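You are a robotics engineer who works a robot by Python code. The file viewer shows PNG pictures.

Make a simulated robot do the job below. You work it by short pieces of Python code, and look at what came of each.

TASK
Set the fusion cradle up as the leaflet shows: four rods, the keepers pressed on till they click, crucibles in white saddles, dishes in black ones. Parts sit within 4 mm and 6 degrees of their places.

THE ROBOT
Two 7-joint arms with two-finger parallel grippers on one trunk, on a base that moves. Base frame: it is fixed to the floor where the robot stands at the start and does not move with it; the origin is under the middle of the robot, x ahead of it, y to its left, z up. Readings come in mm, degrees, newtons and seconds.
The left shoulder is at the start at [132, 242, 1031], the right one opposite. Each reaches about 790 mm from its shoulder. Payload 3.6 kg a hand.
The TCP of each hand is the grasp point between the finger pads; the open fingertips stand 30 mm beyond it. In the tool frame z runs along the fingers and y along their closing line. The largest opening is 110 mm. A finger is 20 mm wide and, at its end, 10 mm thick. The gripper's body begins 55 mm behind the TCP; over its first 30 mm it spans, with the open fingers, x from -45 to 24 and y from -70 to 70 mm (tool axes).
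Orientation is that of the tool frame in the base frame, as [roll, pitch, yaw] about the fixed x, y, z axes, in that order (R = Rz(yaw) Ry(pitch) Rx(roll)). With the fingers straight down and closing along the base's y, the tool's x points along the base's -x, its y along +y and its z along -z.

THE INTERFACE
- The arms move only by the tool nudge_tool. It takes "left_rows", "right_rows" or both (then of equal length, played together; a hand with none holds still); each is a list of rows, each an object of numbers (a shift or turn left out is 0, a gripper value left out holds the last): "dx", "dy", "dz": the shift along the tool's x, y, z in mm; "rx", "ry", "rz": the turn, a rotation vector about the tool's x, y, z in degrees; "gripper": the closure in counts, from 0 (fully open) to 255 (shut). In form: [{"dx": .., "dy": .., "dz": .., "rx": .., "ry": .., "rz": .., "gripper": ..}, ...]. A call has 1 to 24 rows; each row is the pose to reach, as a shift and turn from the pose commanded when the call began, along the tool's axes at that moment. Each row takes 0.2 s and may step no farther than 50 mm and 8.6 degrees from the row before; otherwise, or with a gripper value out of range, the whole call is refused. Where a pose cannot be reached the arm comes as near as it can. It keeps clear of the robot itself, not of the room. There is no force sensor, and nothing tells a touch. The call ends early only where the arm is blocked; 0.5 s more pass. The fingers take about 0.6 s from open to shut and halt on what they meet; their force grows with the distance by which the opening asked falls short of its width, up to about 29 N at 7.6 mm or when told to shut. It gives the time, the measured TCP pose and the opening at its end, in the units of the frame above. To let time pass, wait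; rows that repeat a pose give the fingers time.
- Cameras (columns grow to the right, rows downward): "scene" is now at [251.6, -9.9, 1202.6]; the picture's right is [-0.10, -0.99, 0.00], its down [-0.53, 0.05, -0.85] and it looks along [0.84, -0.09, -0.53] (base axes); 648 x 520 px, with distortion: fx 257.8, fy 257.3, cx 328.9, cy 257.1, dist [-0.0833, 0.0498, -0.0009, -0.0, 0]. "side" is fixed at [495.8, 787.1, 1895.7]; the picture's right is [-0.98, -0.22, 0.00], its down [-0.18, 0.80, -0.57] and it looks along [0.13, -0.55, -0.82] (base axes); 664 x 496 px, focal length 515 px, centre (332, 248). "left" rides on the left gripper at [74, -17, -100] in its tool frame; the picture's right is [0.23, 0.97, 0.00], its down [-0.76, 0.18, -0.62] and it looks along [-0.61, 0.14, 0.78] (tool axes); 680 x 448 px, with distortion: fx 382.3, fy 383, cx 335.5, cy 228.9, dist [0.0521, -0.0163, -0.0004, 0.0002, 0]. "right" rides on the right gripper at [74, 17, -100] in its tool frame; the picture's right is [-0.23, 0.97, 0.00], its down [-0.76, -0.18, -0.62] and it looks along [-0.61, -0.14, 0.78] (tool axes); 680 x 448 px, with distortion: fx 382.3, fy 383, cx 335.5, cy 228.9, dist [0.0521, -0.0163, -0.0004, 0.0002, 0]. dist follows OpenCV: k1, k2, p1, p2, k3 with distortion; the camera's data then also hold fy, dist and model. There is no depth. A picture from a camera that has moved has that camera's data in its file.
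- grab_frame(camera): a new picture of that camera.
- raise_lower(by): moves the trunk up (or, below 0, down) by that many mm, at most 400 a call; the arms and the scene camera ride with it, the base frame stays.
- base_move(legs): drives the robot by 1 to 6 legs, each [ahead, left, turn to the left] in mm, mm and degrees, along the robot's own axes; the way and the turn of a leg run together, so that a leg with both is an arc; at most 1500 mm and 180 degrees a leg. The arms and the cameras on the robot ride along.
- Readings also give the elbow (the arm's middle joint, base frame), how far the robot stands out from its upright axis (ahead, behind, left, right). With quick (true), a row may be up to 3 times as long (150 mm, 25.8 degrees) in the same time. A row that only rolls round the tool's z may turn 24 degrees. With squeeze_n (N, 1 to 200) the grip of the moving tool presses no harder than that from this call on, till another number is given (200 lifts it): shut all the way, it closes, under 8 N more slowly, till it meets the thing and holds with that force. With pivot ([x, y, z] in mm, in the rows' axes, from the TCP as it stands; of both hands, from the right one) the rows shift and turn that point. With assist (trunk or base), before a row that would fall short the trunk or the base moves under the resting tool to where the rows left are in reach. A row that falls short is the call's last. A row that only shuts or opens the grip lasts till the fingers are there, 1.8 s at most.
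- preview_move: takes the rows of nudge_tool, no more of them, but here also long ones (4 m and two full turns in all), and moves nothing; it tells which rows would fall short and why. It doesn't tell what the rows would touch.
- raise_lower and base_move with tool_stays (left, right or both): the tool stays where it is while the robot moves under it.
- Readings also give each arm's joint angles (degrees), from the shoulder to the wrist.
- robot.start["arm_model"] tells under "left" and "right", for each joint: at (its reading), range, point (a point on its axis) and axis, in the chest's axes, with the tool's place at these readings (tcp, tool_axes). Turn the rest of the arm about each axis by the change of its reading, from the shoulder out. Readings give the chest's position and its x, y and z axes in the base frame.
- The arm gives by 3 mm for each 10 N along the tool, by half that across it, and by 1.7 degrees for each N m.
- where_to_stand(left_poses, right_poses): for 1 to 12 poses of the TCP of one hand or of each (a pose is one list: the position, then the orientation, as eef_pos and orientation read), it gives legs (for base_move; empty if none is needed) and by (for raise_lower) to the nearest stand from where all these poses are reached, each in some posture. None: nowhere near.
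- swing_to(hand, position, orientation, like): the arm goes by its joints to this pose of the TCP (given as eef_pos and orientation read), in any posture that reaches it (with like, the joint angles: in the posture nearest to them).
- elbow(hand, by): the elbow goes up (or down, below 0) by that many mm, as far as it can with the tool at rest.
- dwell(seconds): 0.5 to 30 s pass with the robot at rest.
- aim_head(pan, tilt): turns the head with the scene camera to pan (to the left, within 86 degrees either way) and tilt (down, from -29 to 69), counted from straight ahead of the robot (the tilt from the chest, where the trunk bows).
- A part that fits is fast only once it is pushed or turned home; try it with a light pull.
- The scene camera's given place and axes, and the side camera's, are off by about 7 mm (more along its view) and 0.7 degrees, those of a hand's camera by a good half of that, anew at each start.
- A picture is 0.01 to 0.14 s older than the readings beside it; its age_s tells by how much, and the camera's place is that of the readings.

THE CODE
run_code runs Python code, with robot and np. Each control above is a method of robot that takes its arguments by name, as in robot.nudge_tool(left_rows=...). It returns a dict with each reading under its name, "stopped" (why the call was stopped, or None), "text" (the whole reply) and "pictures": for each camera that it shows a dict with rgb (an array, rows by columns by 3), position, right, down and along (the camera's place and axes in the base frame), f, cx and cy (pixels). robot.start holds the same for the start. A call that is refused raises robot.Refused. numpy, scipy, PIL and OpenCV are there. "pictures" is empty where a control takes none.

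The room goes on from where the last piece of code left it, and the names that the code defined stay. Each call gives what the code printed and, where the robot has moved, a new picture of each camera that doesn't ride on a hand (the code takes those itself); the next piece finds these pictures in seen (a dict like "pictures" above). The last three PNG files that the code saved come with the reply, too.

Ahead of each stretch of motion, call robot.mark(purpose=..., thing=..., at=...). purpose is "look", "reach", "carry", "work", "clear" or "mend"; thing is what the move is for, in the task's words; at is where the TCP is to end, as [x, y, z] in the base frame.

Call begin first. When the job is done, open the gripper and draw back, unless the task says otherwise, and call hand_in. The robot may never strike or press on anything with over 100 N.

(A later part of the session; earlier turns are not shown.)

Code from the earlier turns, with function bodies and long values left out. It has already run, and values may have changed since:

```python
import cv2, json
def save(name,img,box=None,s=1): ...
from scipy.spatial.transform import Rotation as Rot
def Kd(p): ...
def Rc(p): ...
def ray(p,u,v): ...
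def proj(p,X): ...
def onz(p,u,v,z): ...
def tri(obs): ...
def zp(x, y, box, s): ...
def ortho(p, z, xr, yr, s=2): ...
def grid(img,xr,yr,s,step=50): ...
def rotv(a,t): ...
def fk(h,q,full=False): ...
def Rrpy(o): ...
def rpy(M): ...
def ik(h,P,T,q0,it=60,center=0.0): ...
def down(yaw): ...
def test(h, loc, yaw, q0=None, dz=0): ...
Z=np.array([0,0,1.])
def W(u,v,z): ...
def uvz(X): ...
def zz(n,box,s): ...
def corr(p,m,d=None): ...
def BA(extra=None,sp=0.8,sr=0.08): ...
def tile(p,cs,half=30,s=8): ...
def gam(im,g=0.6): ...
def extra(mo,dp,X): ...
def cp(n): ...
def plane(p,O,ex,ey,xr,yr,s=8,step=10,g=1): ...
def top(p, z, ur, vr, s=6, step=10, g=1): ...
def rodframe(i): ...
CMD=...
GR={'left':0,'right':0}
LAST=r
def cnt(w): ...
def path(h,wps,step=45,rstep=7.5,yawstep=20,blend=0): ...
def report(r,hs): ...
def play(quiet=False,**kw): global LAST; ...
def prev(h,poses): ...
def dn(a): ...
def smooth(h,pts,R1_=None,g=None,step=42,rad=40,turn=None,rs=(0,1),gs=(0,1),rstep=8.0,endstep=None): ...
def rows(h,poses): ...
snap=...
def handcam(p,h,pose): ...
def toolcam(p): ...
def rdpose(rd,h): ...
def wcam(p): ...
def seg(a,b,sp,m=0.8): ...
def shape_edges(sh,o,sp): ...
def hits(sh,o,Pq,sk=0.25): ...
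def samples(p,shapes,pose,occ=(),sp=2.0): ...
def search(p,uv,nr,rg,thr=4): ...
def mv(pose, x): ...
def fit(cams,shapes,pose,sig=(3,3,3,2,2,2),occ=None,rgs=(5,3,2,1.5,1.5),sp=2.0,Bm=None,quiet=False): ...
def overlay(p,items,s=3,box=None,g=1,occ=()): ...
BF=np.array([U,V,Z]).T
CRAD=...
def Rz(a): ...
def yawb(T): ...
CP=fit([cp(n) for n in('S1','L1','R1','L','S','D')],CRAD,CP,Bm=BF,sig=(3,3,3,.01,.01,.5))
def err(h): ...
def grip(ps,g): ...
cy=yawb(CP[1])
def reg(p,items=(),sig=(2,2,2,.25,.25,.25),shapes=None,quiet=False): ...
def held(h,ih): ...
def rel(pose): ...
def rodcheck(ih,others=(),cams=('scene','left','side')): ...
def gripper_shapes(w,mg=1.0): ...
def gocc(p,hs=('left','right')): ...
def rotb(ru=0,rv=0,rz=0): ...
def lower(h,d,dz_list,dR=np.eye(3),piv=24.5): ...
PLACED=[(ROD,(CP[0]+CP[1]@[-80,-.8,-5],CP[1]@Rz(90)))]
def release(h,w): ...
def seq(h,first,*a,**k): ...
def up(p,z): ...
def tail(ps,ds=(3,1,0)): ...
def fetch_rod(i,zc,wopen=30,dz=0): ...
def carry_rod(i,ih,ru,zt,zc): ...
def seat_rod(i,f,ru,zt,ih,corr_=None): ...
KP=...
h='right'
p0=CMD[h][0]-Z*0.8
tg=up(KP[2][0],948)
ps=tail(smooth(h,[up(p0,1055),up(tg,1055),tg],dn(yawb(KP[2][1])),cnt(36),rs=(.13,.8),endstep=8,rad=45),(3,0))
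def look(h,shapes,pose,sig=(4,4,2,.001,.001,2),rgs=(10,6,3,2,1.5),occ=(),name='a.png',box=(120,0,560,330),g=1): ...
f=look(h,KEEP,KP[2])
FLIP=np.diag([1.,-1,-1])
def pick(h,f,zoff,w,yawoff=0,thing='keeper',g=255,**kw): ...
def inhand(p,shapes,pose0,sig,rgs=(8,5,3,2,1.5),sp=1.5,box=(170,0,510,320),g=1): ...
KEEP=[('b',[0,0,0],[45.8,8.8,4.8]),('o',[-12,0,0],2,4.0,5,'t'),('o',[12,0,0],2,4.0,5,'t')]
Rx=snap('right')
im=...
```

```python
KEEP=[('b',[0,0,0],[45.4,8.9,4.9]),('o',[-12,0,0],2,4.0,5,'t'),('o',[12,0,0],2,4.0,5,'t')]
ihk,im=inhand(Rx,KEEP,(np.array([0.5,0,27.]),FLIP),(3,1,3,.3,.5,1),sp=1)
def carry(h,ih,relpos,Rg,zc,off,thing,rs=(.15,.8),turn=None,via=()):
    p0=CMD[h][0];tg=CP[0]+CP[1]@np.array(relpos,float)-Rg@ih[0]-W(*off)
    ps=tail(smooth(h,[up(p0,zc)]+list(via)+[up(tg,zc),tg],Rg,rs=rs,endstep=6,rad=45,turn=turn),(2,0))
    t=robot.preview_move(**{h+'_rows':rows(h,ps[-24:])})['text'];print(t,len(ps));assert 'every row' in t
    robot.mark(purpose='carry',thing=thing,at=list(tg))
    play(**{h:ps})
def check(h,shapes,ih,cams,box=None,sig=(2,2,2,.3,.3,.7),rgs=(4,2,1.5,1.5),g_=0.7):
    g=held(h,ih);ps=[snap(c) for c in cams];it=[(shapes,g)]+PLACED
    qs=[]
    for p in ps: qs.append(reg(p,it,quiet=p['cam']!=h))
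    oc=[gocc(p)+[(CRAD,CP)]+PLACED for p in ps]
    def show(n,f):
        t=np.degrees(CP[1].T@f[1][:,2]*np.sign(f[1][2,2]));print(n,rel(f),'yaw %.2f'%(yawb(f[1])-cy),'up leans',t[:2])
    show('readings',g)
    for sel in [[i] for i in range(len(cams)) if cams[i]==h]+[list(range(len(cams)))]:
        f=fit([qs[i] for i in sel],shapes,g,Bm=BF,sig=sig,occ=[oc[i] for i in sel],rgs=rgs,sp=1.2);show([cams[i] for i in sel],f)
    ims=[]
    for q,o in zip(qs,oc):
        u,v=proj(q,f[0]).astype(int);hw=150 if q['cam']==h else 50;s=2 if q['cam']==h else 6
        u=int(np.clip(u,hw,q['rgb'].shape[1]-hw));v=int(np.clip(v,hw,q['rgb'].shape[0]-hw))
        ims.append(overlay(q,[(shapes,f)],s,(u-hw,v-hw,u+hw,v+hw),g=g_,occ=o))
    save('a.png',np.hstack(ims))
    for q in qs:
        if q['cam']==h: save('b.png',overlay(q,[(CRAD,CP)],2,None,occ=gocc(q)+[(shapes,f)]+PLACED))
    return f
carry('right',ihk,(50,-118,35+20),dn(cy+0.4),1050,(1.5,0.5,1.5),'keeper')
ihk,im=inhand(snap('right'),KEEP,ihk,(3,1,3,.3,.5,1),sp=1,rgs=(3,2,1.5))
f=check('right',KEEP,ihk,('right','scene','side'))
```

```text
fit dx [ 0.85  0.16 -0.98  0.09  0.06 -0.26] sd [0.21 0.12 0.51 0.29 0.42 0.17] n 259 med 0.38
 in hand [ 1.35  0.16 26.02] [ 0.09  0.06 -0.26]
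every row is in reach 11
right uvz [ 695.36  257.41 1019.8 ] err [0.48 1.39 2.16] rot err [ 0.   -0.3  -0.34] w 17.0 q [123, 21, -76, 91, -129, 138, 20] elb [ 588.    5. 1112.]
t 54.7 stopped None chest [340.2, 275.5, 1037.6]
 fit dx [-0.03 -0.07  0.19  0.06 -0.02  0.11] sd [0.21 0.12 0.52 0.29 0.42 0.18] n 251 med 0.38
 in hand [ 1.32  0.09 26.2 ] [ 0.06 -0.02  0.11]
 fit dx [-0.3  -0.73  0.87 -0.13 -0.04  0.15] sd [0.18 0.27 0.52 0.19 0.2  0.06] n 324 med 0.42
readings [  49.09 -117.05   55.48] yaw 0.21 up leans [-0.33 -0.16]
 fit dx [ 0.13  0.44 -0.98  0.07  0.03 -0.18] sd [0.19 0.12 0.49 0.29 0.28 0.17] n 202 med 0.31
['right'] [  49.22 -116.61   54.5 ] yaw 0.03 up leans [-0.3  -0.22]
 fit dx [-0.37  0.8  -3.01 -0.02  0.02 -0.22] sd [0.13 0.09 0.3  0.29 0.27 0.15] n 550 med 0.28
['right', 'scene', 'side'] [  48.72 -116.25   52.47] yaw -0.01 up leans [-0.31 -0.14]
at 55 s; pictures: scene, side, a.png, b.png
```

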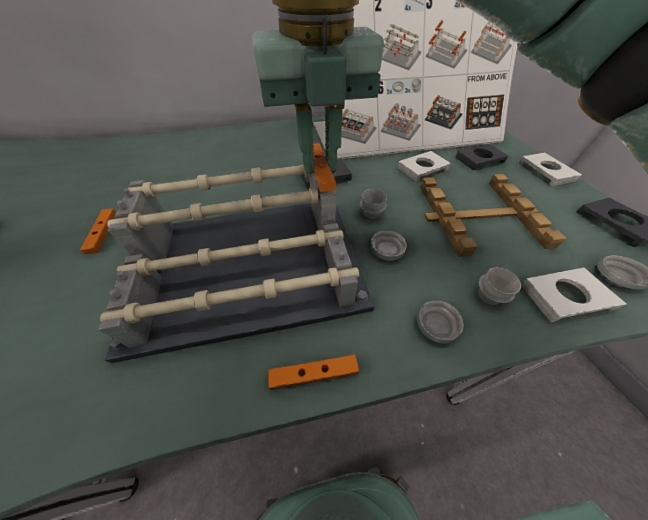

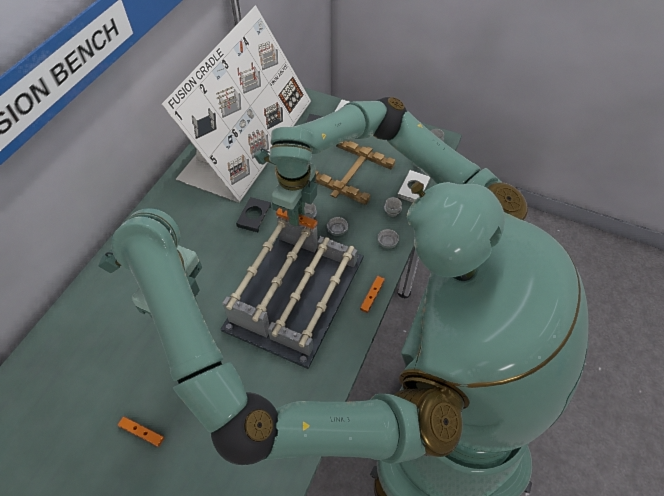

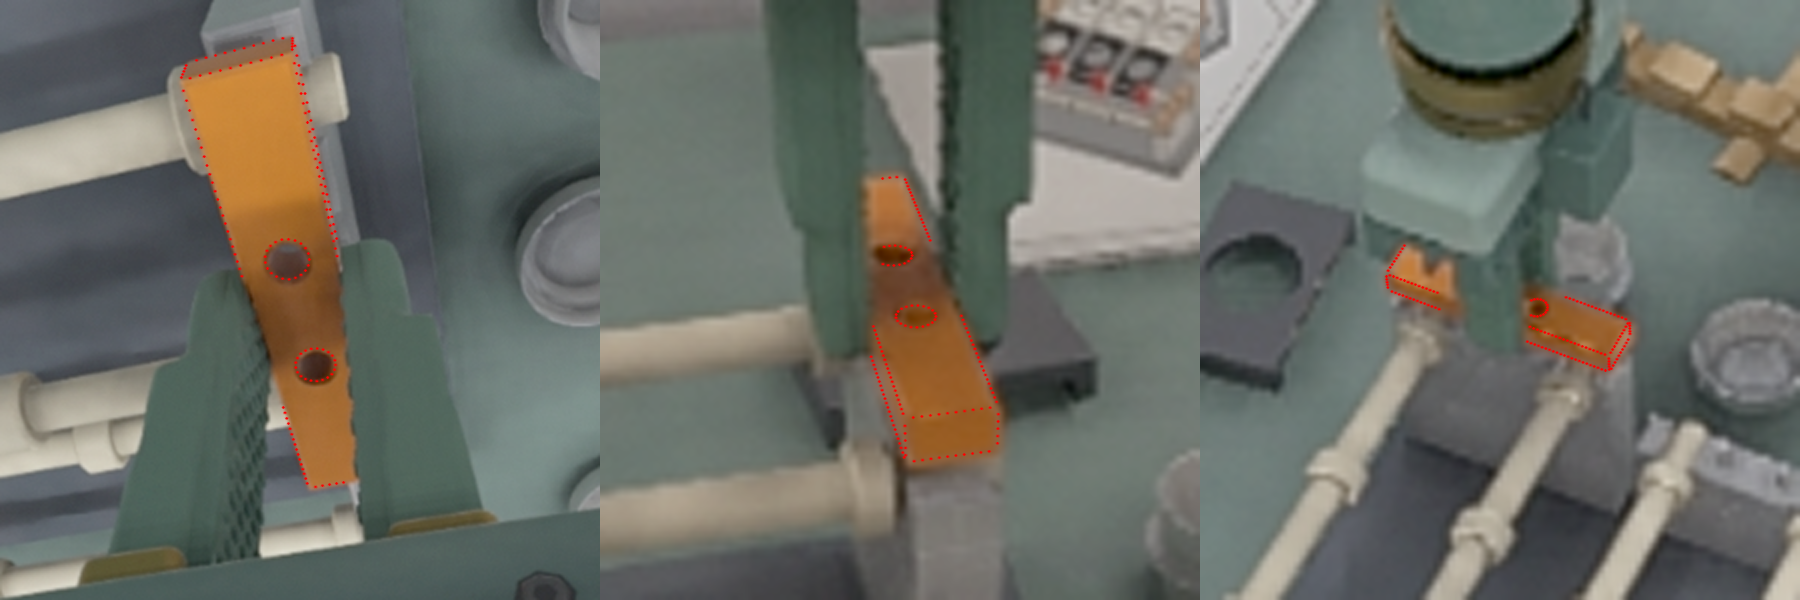

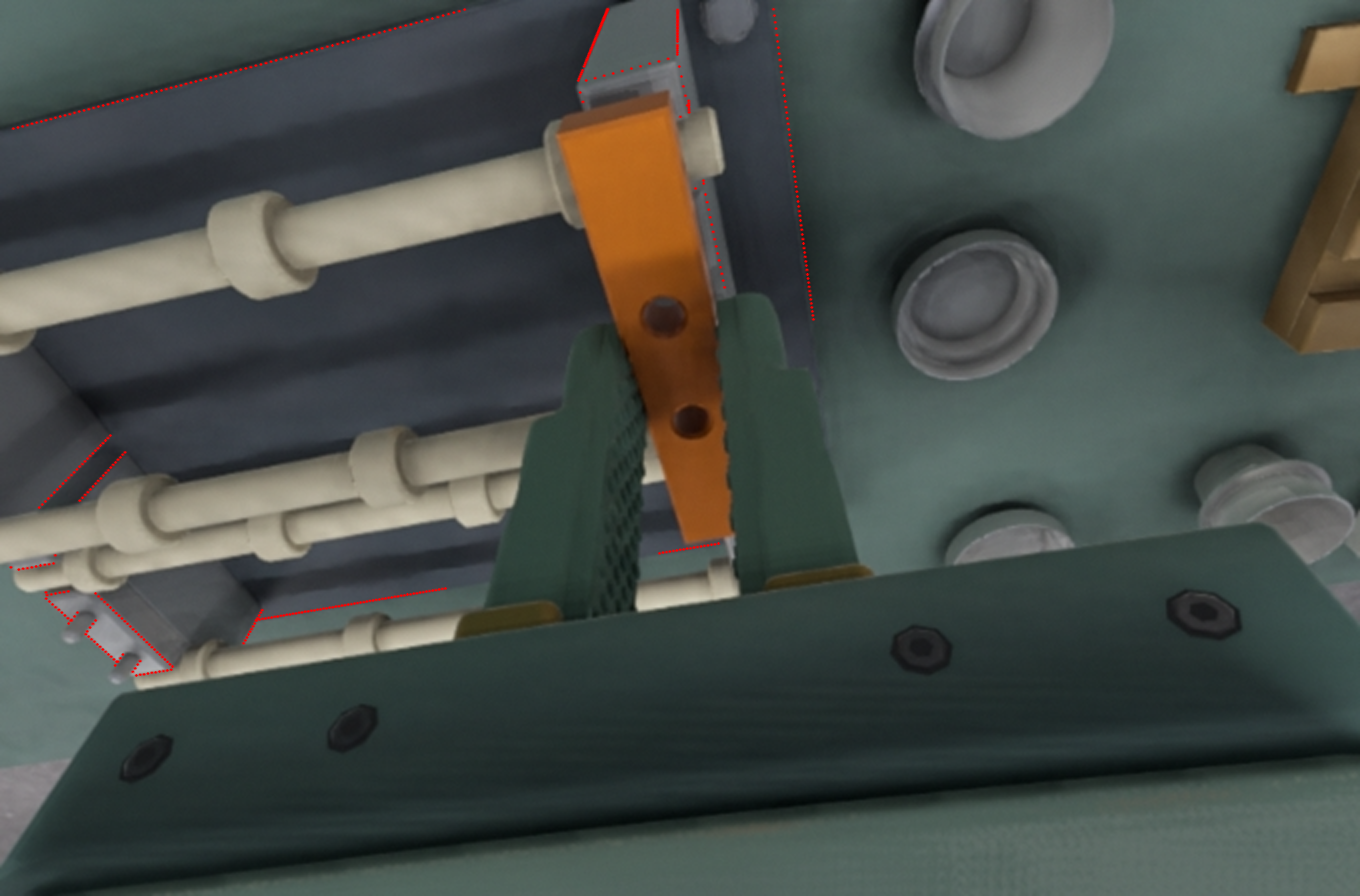

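```python
ihk=(np.array([0.3,0.1,28.2]),ihk[1])
ps=lower('right',(1.1,-1.6),[0,-2,-5,-8,-11,-12.5],np.eye(3),28)
robot.mark(purpose='work',thing='keeper',at=list(ps[-1][0]))
play(right=ps)
_,im=inhand(snap('right'),KEEP,ihk,(3,1,3,.3,.5,1),sp=1,rgs=(3,2,1.5))
f=check('right',KEEP,ihk,('right','scene','side'))
```

```text
right uvz [ 696.21  254.62 1009.7 ] err [0.23 0.2  4.56] rot err [ 0.1  -0.1  -0.34] w 17.0 q [121, 22, -76, 92, -129, 138, 21] elb [ 590.    5. 1104.]
t 56.1 stopped None chest [339.2, 275.5, 1036.8]
 fit dx [ 0.86 -0.11 -1.38  0.07 -0.01 -0.01] sd [0.21 0.14 0.61 0.29 0.39 0.18] n 255 med 0.39
 in hand [ 1.16 -0.01 26.82] [ 0.07 -0.01 -0.01]
 fit dx [-0.86 -2.29  0.31 -0.12  0.22  0.12] sd [0.16 0.24 0.56 0.19 0.2  0.06] n 306 med 0.36
readings [  48.83 -119.8    43.37] yaw 0.21 up leans [-0.13 -0.26]
 fit dx [ 1.11 -1.25  0.18  0.08  0.03 -0.13] sd [0.23 0.28 0.7  0.3  0.28 0.47] n 96 med 0.39
['right'] [  49.94 -121.05   43.55] yaw 0.08 up leans [-0.1  -0.33]
 fit dx [ 0.87  1.43 -0.85 -0.   -0.02 -0.59] sd [0.16 0.33 0.38 0.3  0.28 0.46] n 410 med 0.36
['right', 'scene', 'side'] [  49.7  -118.36   42.52] yaw -0.38 up leans [-0.15 -0.26]
at 56 s; pictures: scene, side, a.png, b.png
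```

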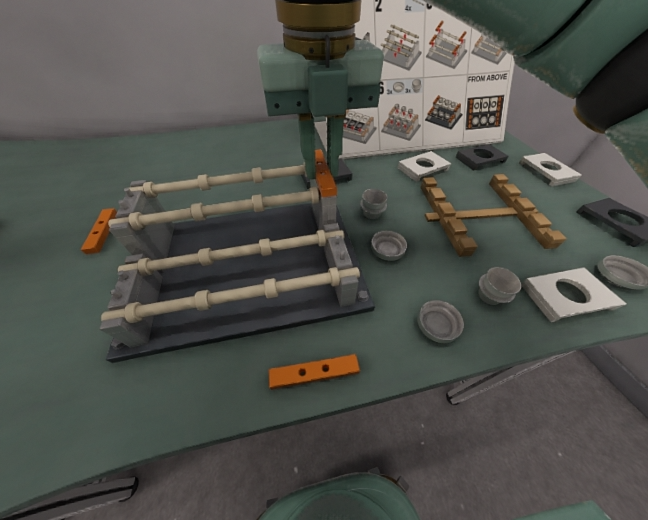

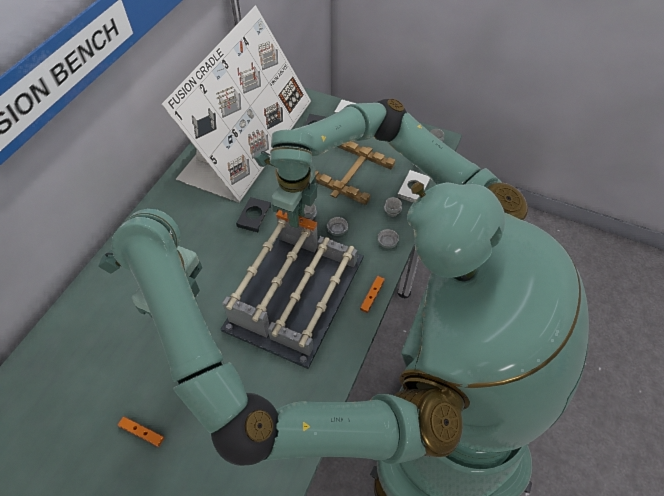

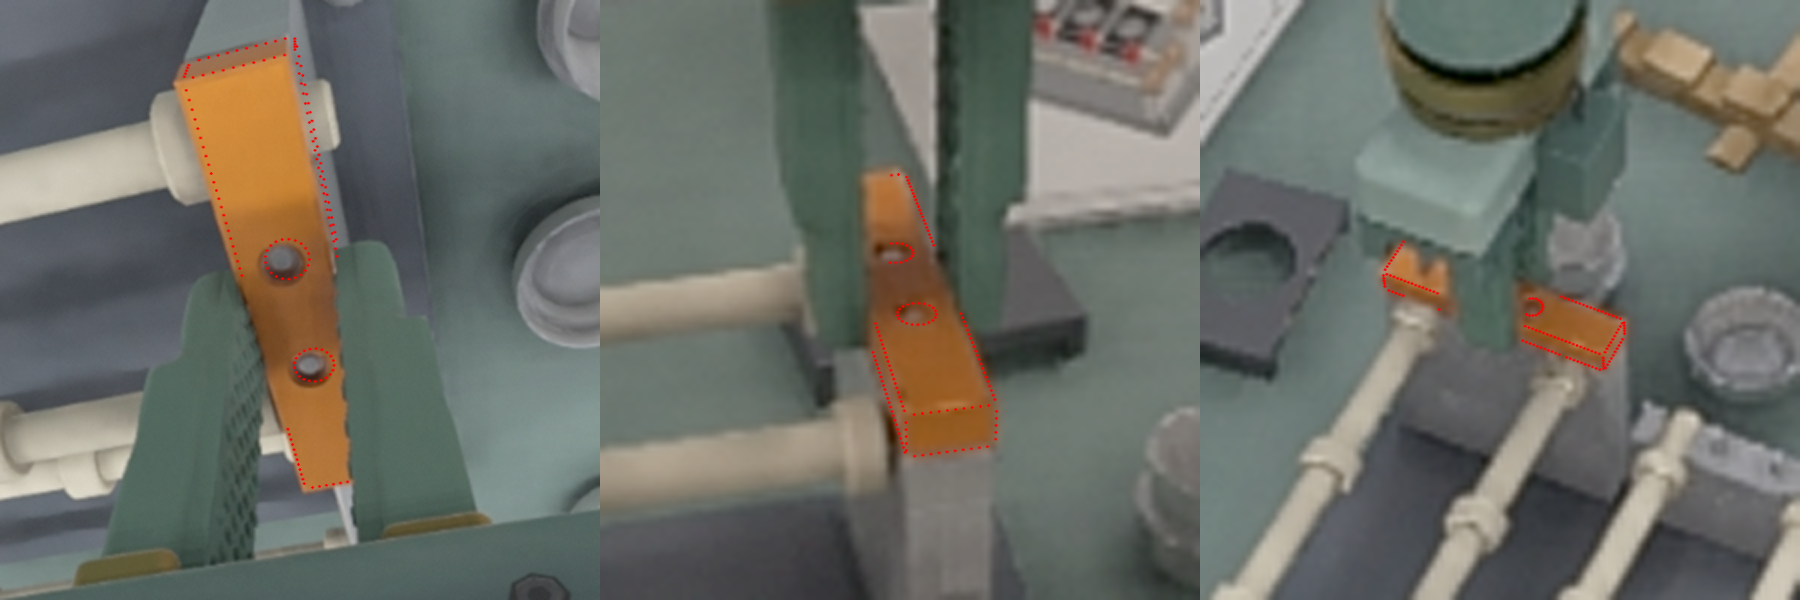

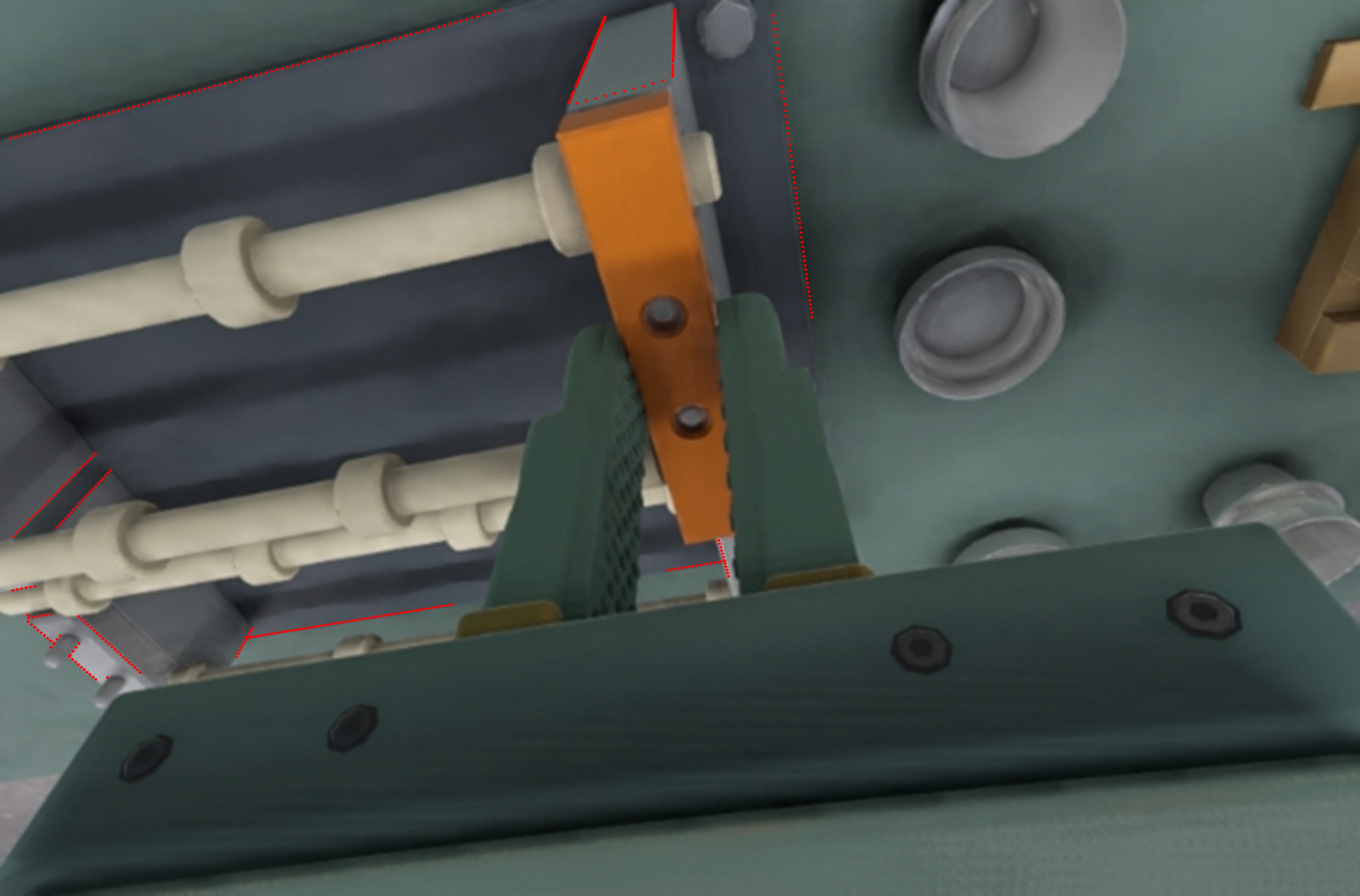

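```python
Ra=snap('right');Sa=snap('scene')
ps=lower('right',(0,0),[-3,-6,-8],np.eye(3),28)
robot.mark(purpose='work',thing='keeper',at=list(CMD['right'][0]-Z*2))
play(right=ps)
Rb=snap('right');Sb=snap('scene')
_,im=inhand(Rb,KEEP,ihk,(3,1,3,.3,.5,1),sp=1,rgs=(5,3,2,1.5))
def crop(p,box,s,g=.7): return cv2.resize(gam(p['rgb'][box[1]:box[3],box[0]:box[2]],g),None,fx=s,fy=s,interpolation=cv2.INTER_CUBIC)
save('a.png',np.hstack([crop(p,(260,0,410,290),4) for p in(Ra,Rb)]))
save('b.png',np.hstack([crop(p,(295,140,355,220),10) for p in(Sa,Sb)]))
```

```text
right uvz [ 695.91  254.56 1009.5 ] err [-0.06  0.15 12.36] rot err [ 0.3  -0.6  -0.54] w 17.0 q [121, 22, -76, 92, -129, 137, 21] elb [ 590.    0. 1105.]
t 56.8 stopped None chest [339.8, 274.1, 1038.3]
 fit dx [ 1.03 -0.06 -1.92  0.05 -0.19  0.13] sd [0.21 0.13 0.57 0.29 0.4  0.17] n 251 med 0.41
 in hand [ 1.33  0.04 26.28] [ 0.05 -0.19  0.13]
at 57 s; pictures: scene, side, a.png, b.png
```

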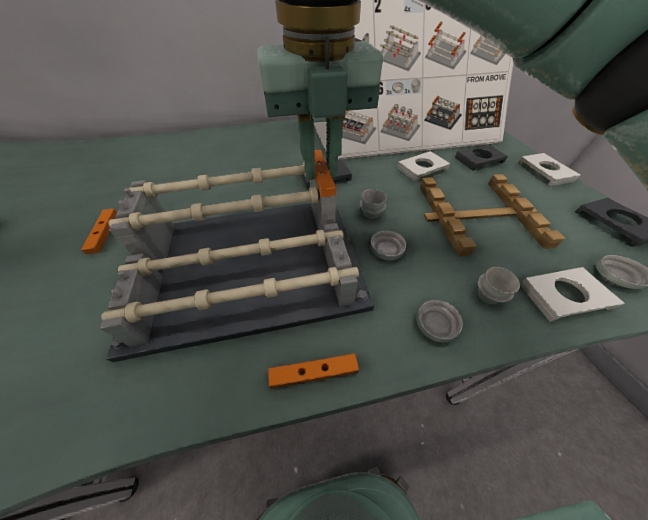

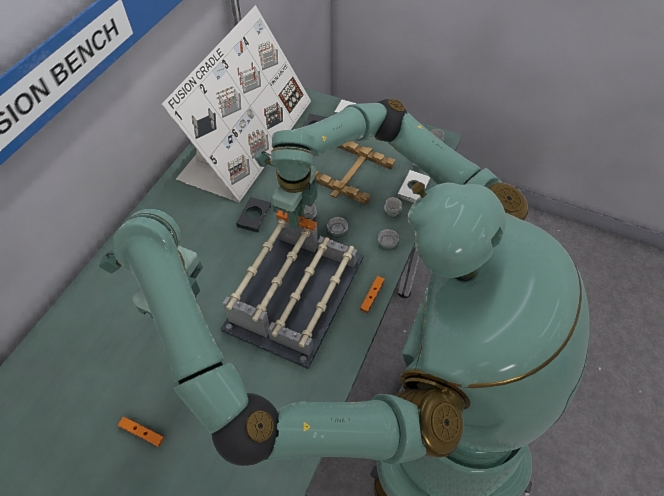

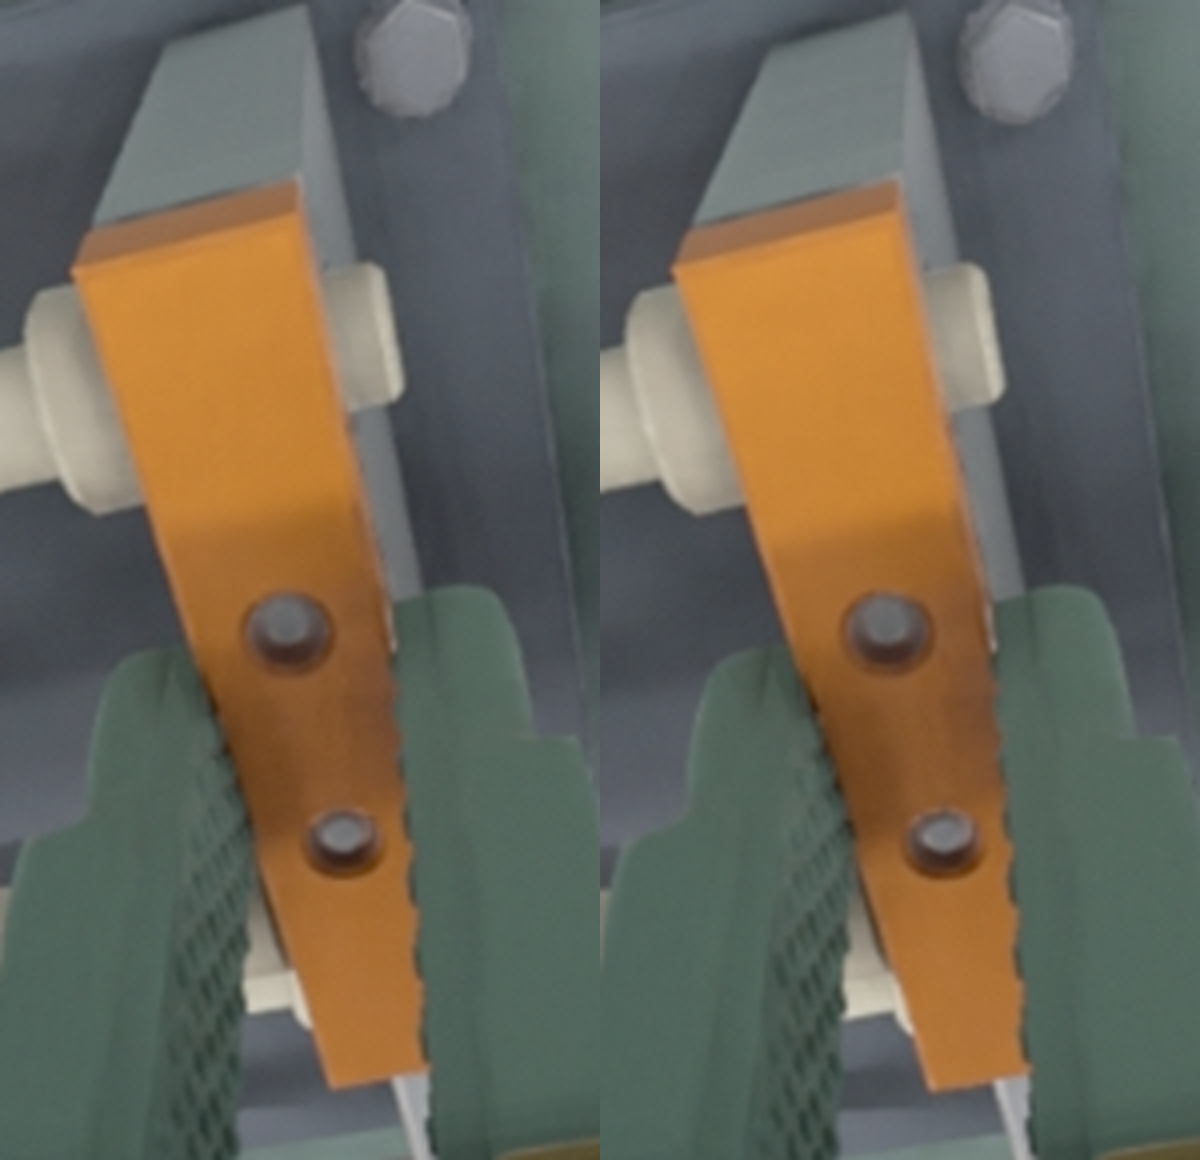

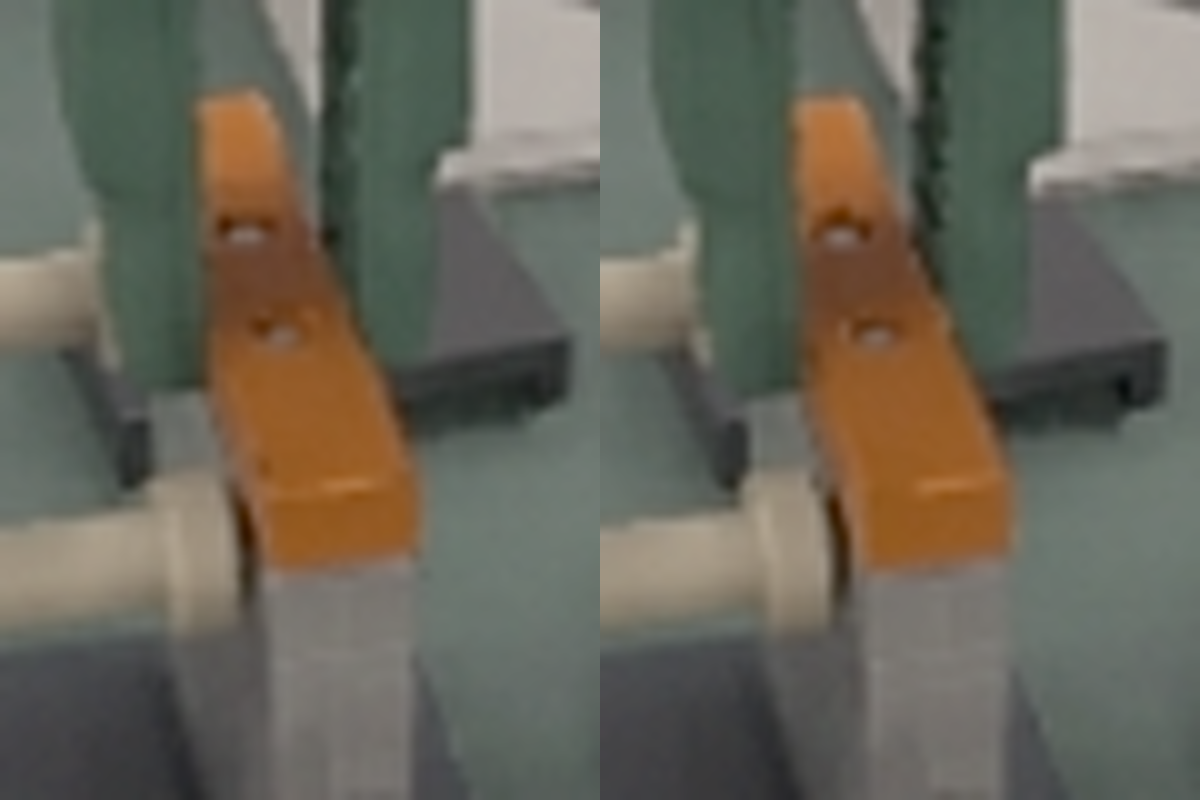

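```python
ps=lower('right',(0,0),[6,11,13.5],np.eye(3),28)
robot.mark(purpose='work',thing='keeper',at=list(ps[-1][0]))
play(right=ps)
Rc_=snap('right');Sc=snap('scene')
_,im=inhand(Rc_,KEEP,ihk,(3,1,3,.3,.5,1),sp=1,rgs=(5,3,2,1.5))
save('a.png',np.hstack([crop(p,(260,0,410,290),4) for p in(Rb,Rc_)]))
save('b.png',np.hstack([crop(p,(295,140,355,220),10) for p in(Sb,Sc)]))
```

```text
right uvz [ 695.6   255.11 1013.4 ] err [-0.37  0.7   2.76] rot err [ 0.1  -0.3  -0.44] w 17.0 q [121, 22, -75, 92, -130, 139, 20] elb [ 592.    1. 1105.]
t 57.9 stopped None chest [340.9, 275.1, 1036.4]
 fit dx [ 0.97 -0.13 -1.65  0.06 -0.21  0.19] sd [0.2  0.13 0.52 0.29 0.37 0.18] n 251 med 0.39
 in hand [ 1.27 -0.03 26.55] [ 0.06 -0.21  0.19]
at 58 s; pictures: scene, side, a.png, b.png
```

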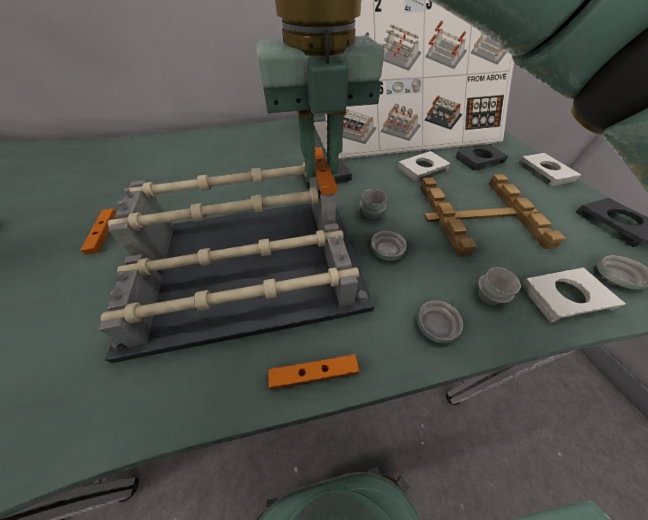

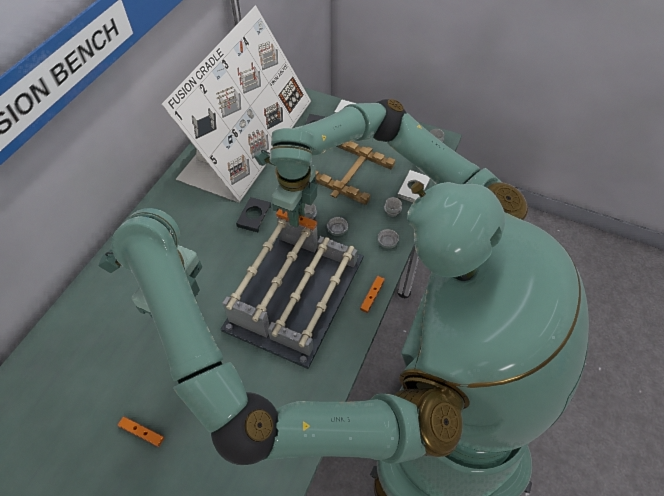

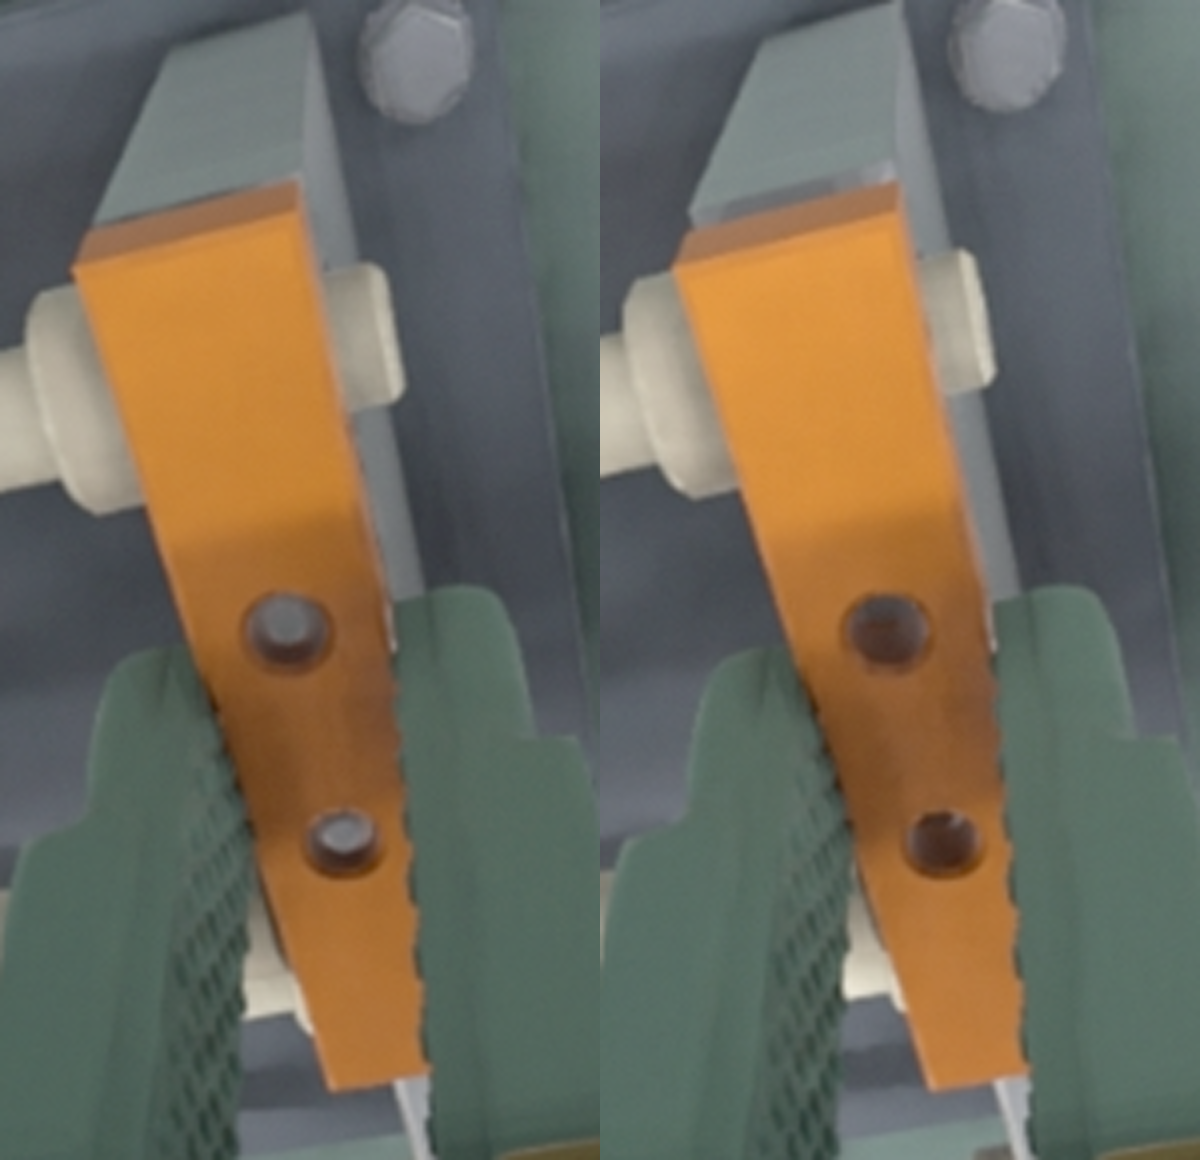

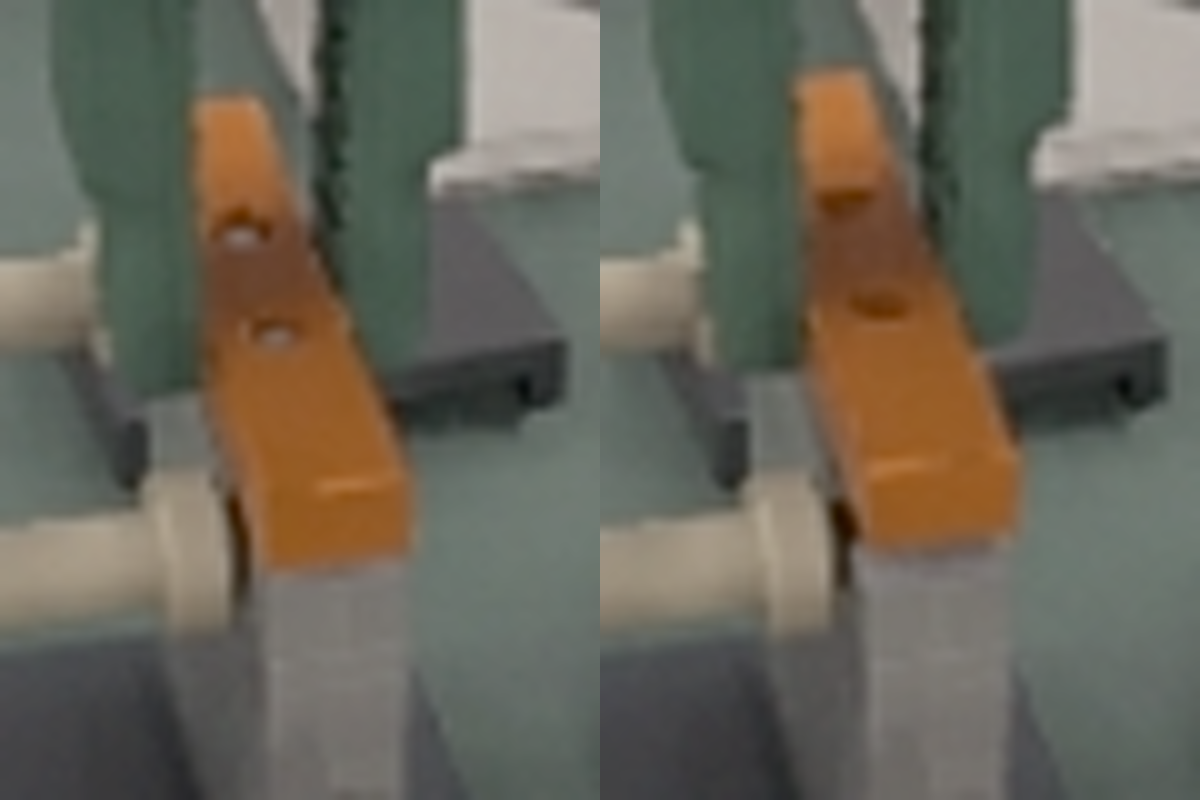

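```python
zN=1007.2  # commanded height at which the keeper just rested
def zrows(h,zs,d=(0,0)):
    p0=CMD[h][0]+W(d[0],d[1],0);return [(up(p0,z),CMD[h][1],GR[h]) for z in zs]
robot.mark(purpose='mend',thing='keeper',at=list(up(CMD['right'][0],zN)))
ps=zrows('right',[zN+8,zN+11,zN+7,zN+3,zN-2,zN-7,zN-12,zN-15],(0,.2))
play(right=ps)
Rd=snap('right');Sd=snap('scene')
_,im=inhand(Rd,KEEP,ihk,(3,1,3,.3,.5,1),sp=1,rgs=(5,3,2,1.5))
save('a.png',np.hstack([crop(p,(260,0,410,290),4) for p in(Rb,Rd)]))
save('b.png',np.hstack([crop(p,(295,140,355,220),10) for p in(Sb,Sd)]))
```

```text
time: 60.2
left_eef_pos: [839.7, 439.6, 1120.8]
left_orientation: [180.0, 0.1, -10.8]
left_width: 33.8
left_joint angles: [143.8, 35.7, -95.7, 71.2, -128.0, 149.6, -22.1]
left_elbow: [655.7, 621.2, 1184.9]
right_eef_pos: [731.5, 118.5, 1005.9]
right_orientation: [-179.9, -0.5, -10.8]
right_width: 17.0
right_joint angles: [120.3, 21.8, -75.6, 92.2, -130.4, 138.0, 21.0]
right_elbow: [579.5, -110.9, 1099.7]
right joints allow a turn about the tool's z of: [170.0, -200.0]
trunk travel left (down, up): [-151.0, 612.0]
robot x, y, heading: [227.0, 298.6, -11.1]
stands out: [673.0, 316.0, 469.0, 399.0]
chest position: [339.9, 274.9, 1037.1]
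chest axes: [[0.9319, -0.1843, -0.3123], [0.194, 0.981, -0.0001], [0.3064, -0.0605, 0.95]]
head pan, tilt: [-12.1, 50.0]
stopped in row 8 (right hand): the arm was blocked; the commanded pose is now the measured one
right uvz [ 695.45  255.9  1005.9 ] err [-0.53  1.28 13.7 ] rot err [ 0.1  -0.5  -0.24] w 17.0 q [120, 22, -76, 92, -130, 138, 21] elb [ 590.    2. 1100.]
t 60.2 stopped stopped in row 8 (right hand): the arm was blocked; the commanded pose is now the measured one chest [339.9, 274.9, 1037.1]
Traceback (most recent call last):
  File "code40", line 7, in <module>
    play(right=ps)
    ~~~~^^^^^^^^^^
  File "code15", line 49, in play
    print(r['text']);report(r,ps);raise RuntimeError('stopped: '+str(r['stopped']))
                                  ^^^^^^^^^^^^^^^^^^^^^^^^^^^^^^^^^^^^^^^^^^^^^^^^^
RuntimeError: stopped: stopped in row 8 (right hand): the arm was blocked; the commanded pose is now the measured one
at 60 s; pictures: scene, side
```

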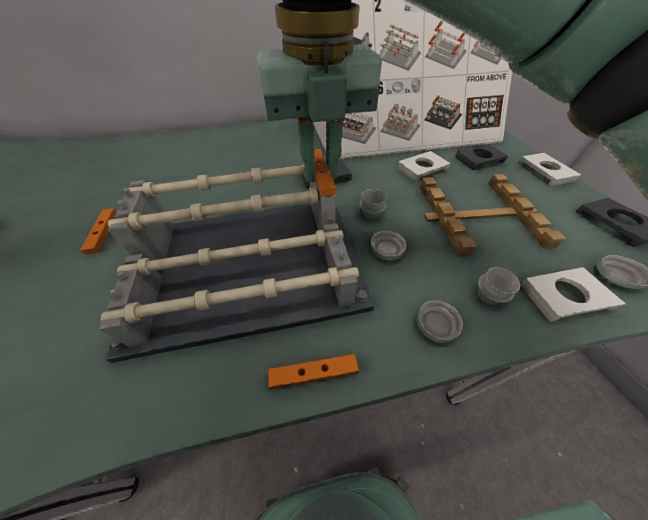

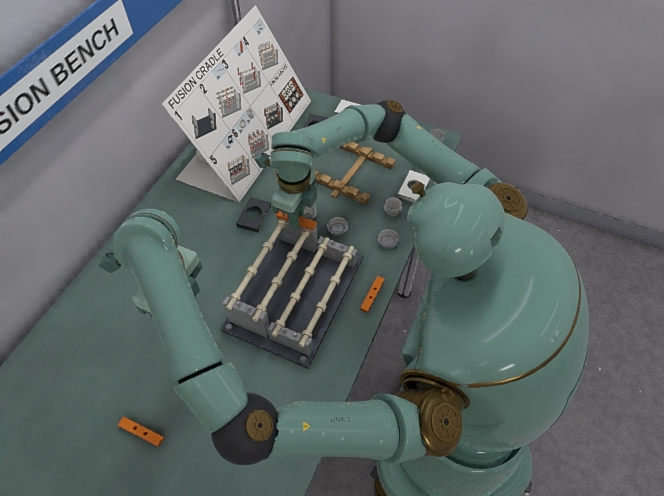

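```python
Rd=snap('right');Sd=snap('scene')
_,im=inhand(Rd,KEEP,ihk,(3,1,3,.3,.5,1),sp=1,rgs=(8,5,3,2,1.5))
save('a.png',np.hstack([crop(p,(260,0,410,290),4) for p in(Rb,Rd)]))
save('b.png',np.hstack([crop(p,(295,140,355,220),10) for p in(Sb,Sd)]))
```

```text
fit dx [ 1.51 -0.09 -5.51  0.08 -0.4   0.11] sd [0.2  0.12 0.48 0.29 0.36 0.16] n 251 med 0.36
 in hand [ 1.81  0.01 22.69] [ 0.08 -0.4   0.11]
at 60 s; pictures: a.png, b.png
```

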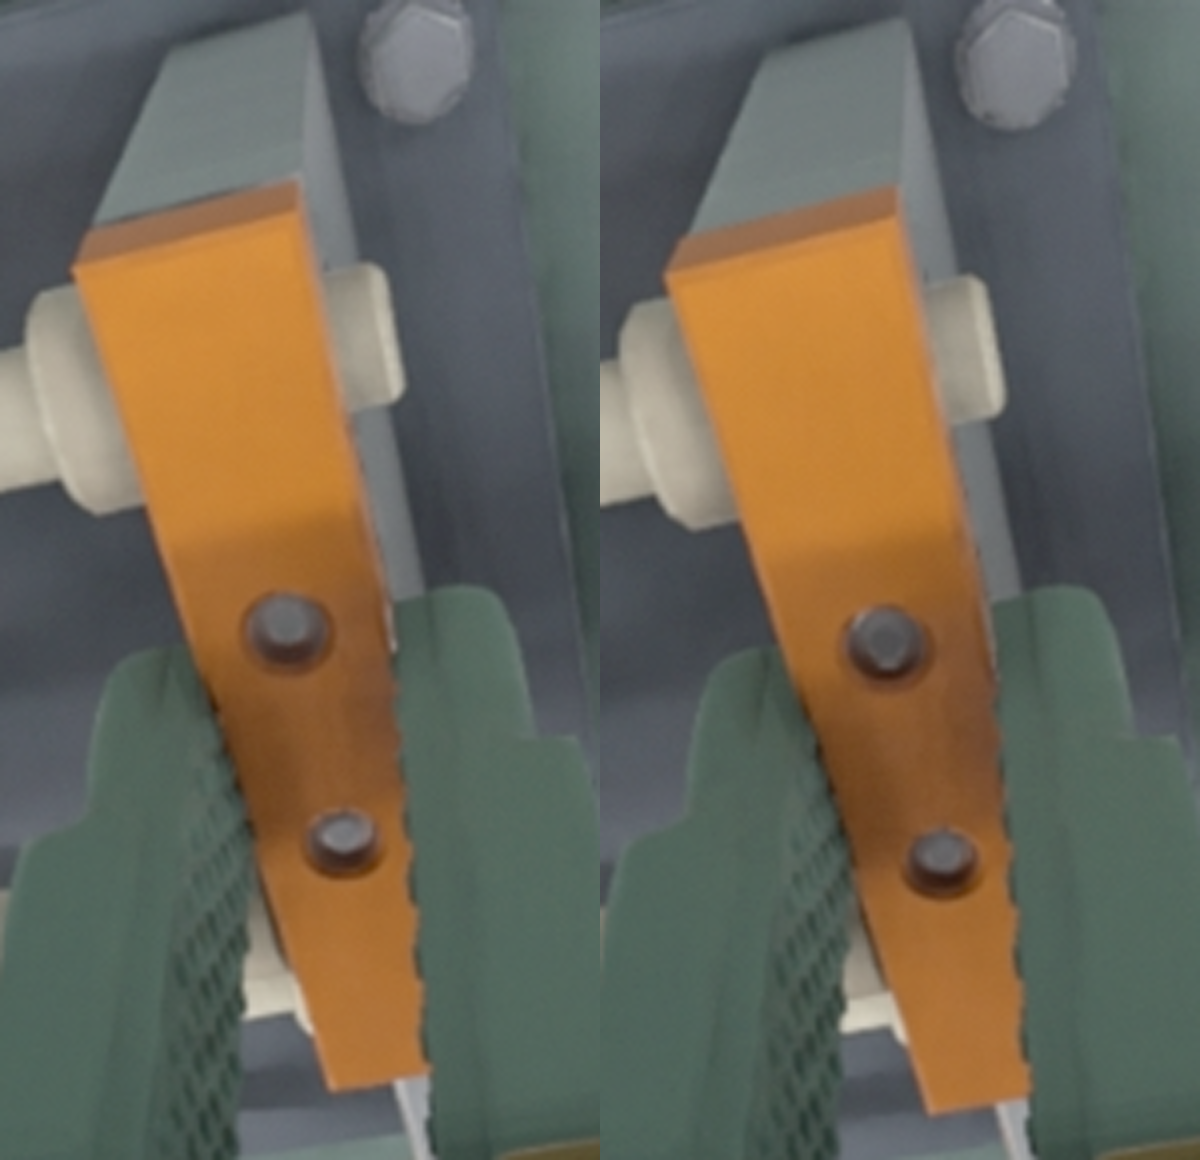

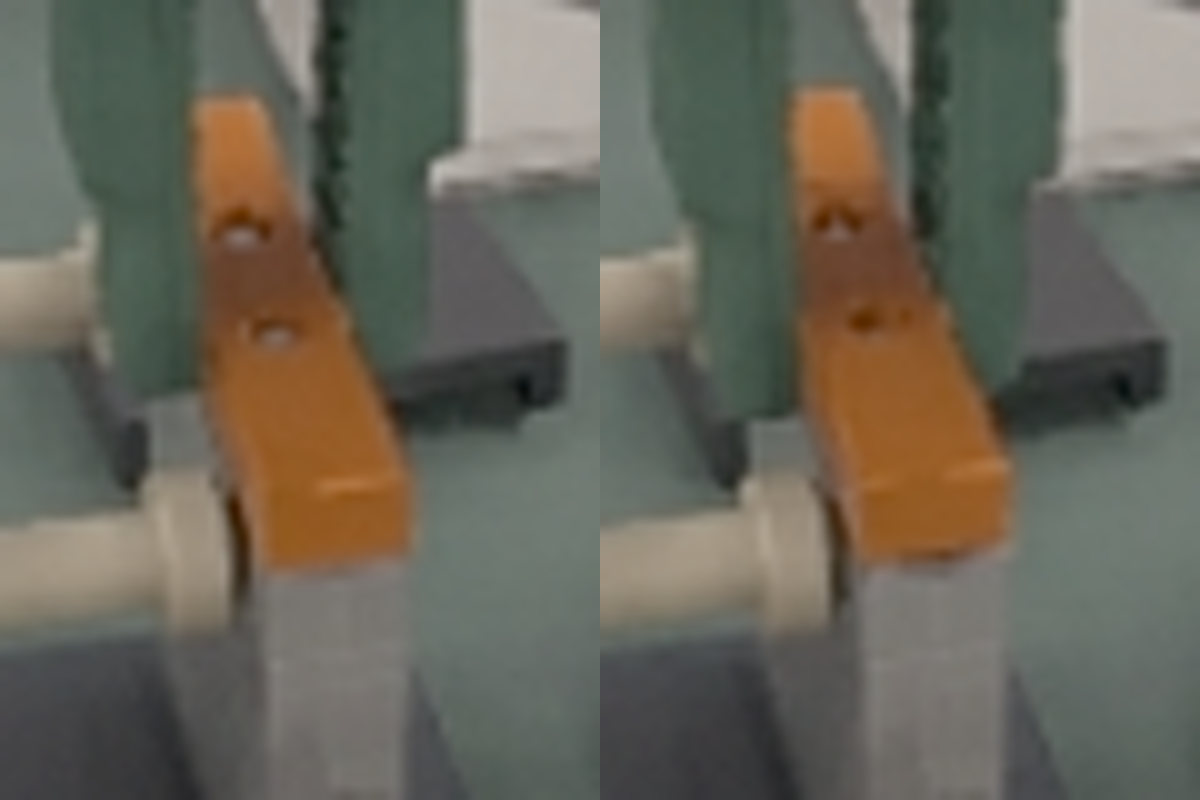

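```python
CMD['right']=rdpose(LAST,'right')
ps=zrows('right',[CMD['right'][0][2]+2.5])
robot.mark(purpose='work',thing='keeper',at=list(ps[-1][0]))
play(right=ps)
Re=snap('right');Se=snap('scene')
_,im=inhand(Re,KEEP,(np.array([1.8,0,22.7]),FLIP),(3,1,3,.3,.5,1),sp=1,rgs=(5,3,2,1.5))
save('a.png',np.hstack([crop(p,(260,0,410,290),4) for p in(Rd,Re)]))
save('b.png',np.hstack([crop(p,(295,140,355,220),10) for p in(Sd,Se)]))
```

```text
right uvz [ 695.55  255.92 1006.2 ] err [ 0.1   0.02 -2.2 ] rot err [0. 0. 0.] w 17.0 q [120, 22, -76, 92, -130, 138, 21] elb [ 592.    3. 1103.]
t 60.5 stopped None chest [340.1, 274.8, 1037.1]
 fit dx [ 0.22  0.15 -0.63  0.06 -0.15 -0.01] sd [0.21 0.13 0.52 0.3  0.39 0.18] n 249 med 0.43
 in hand [ 2.02  0.15 22.07] [ 0.06 -0.15 -0.01]
at 61 s; pictures: scene, side, a.png, b.png
```

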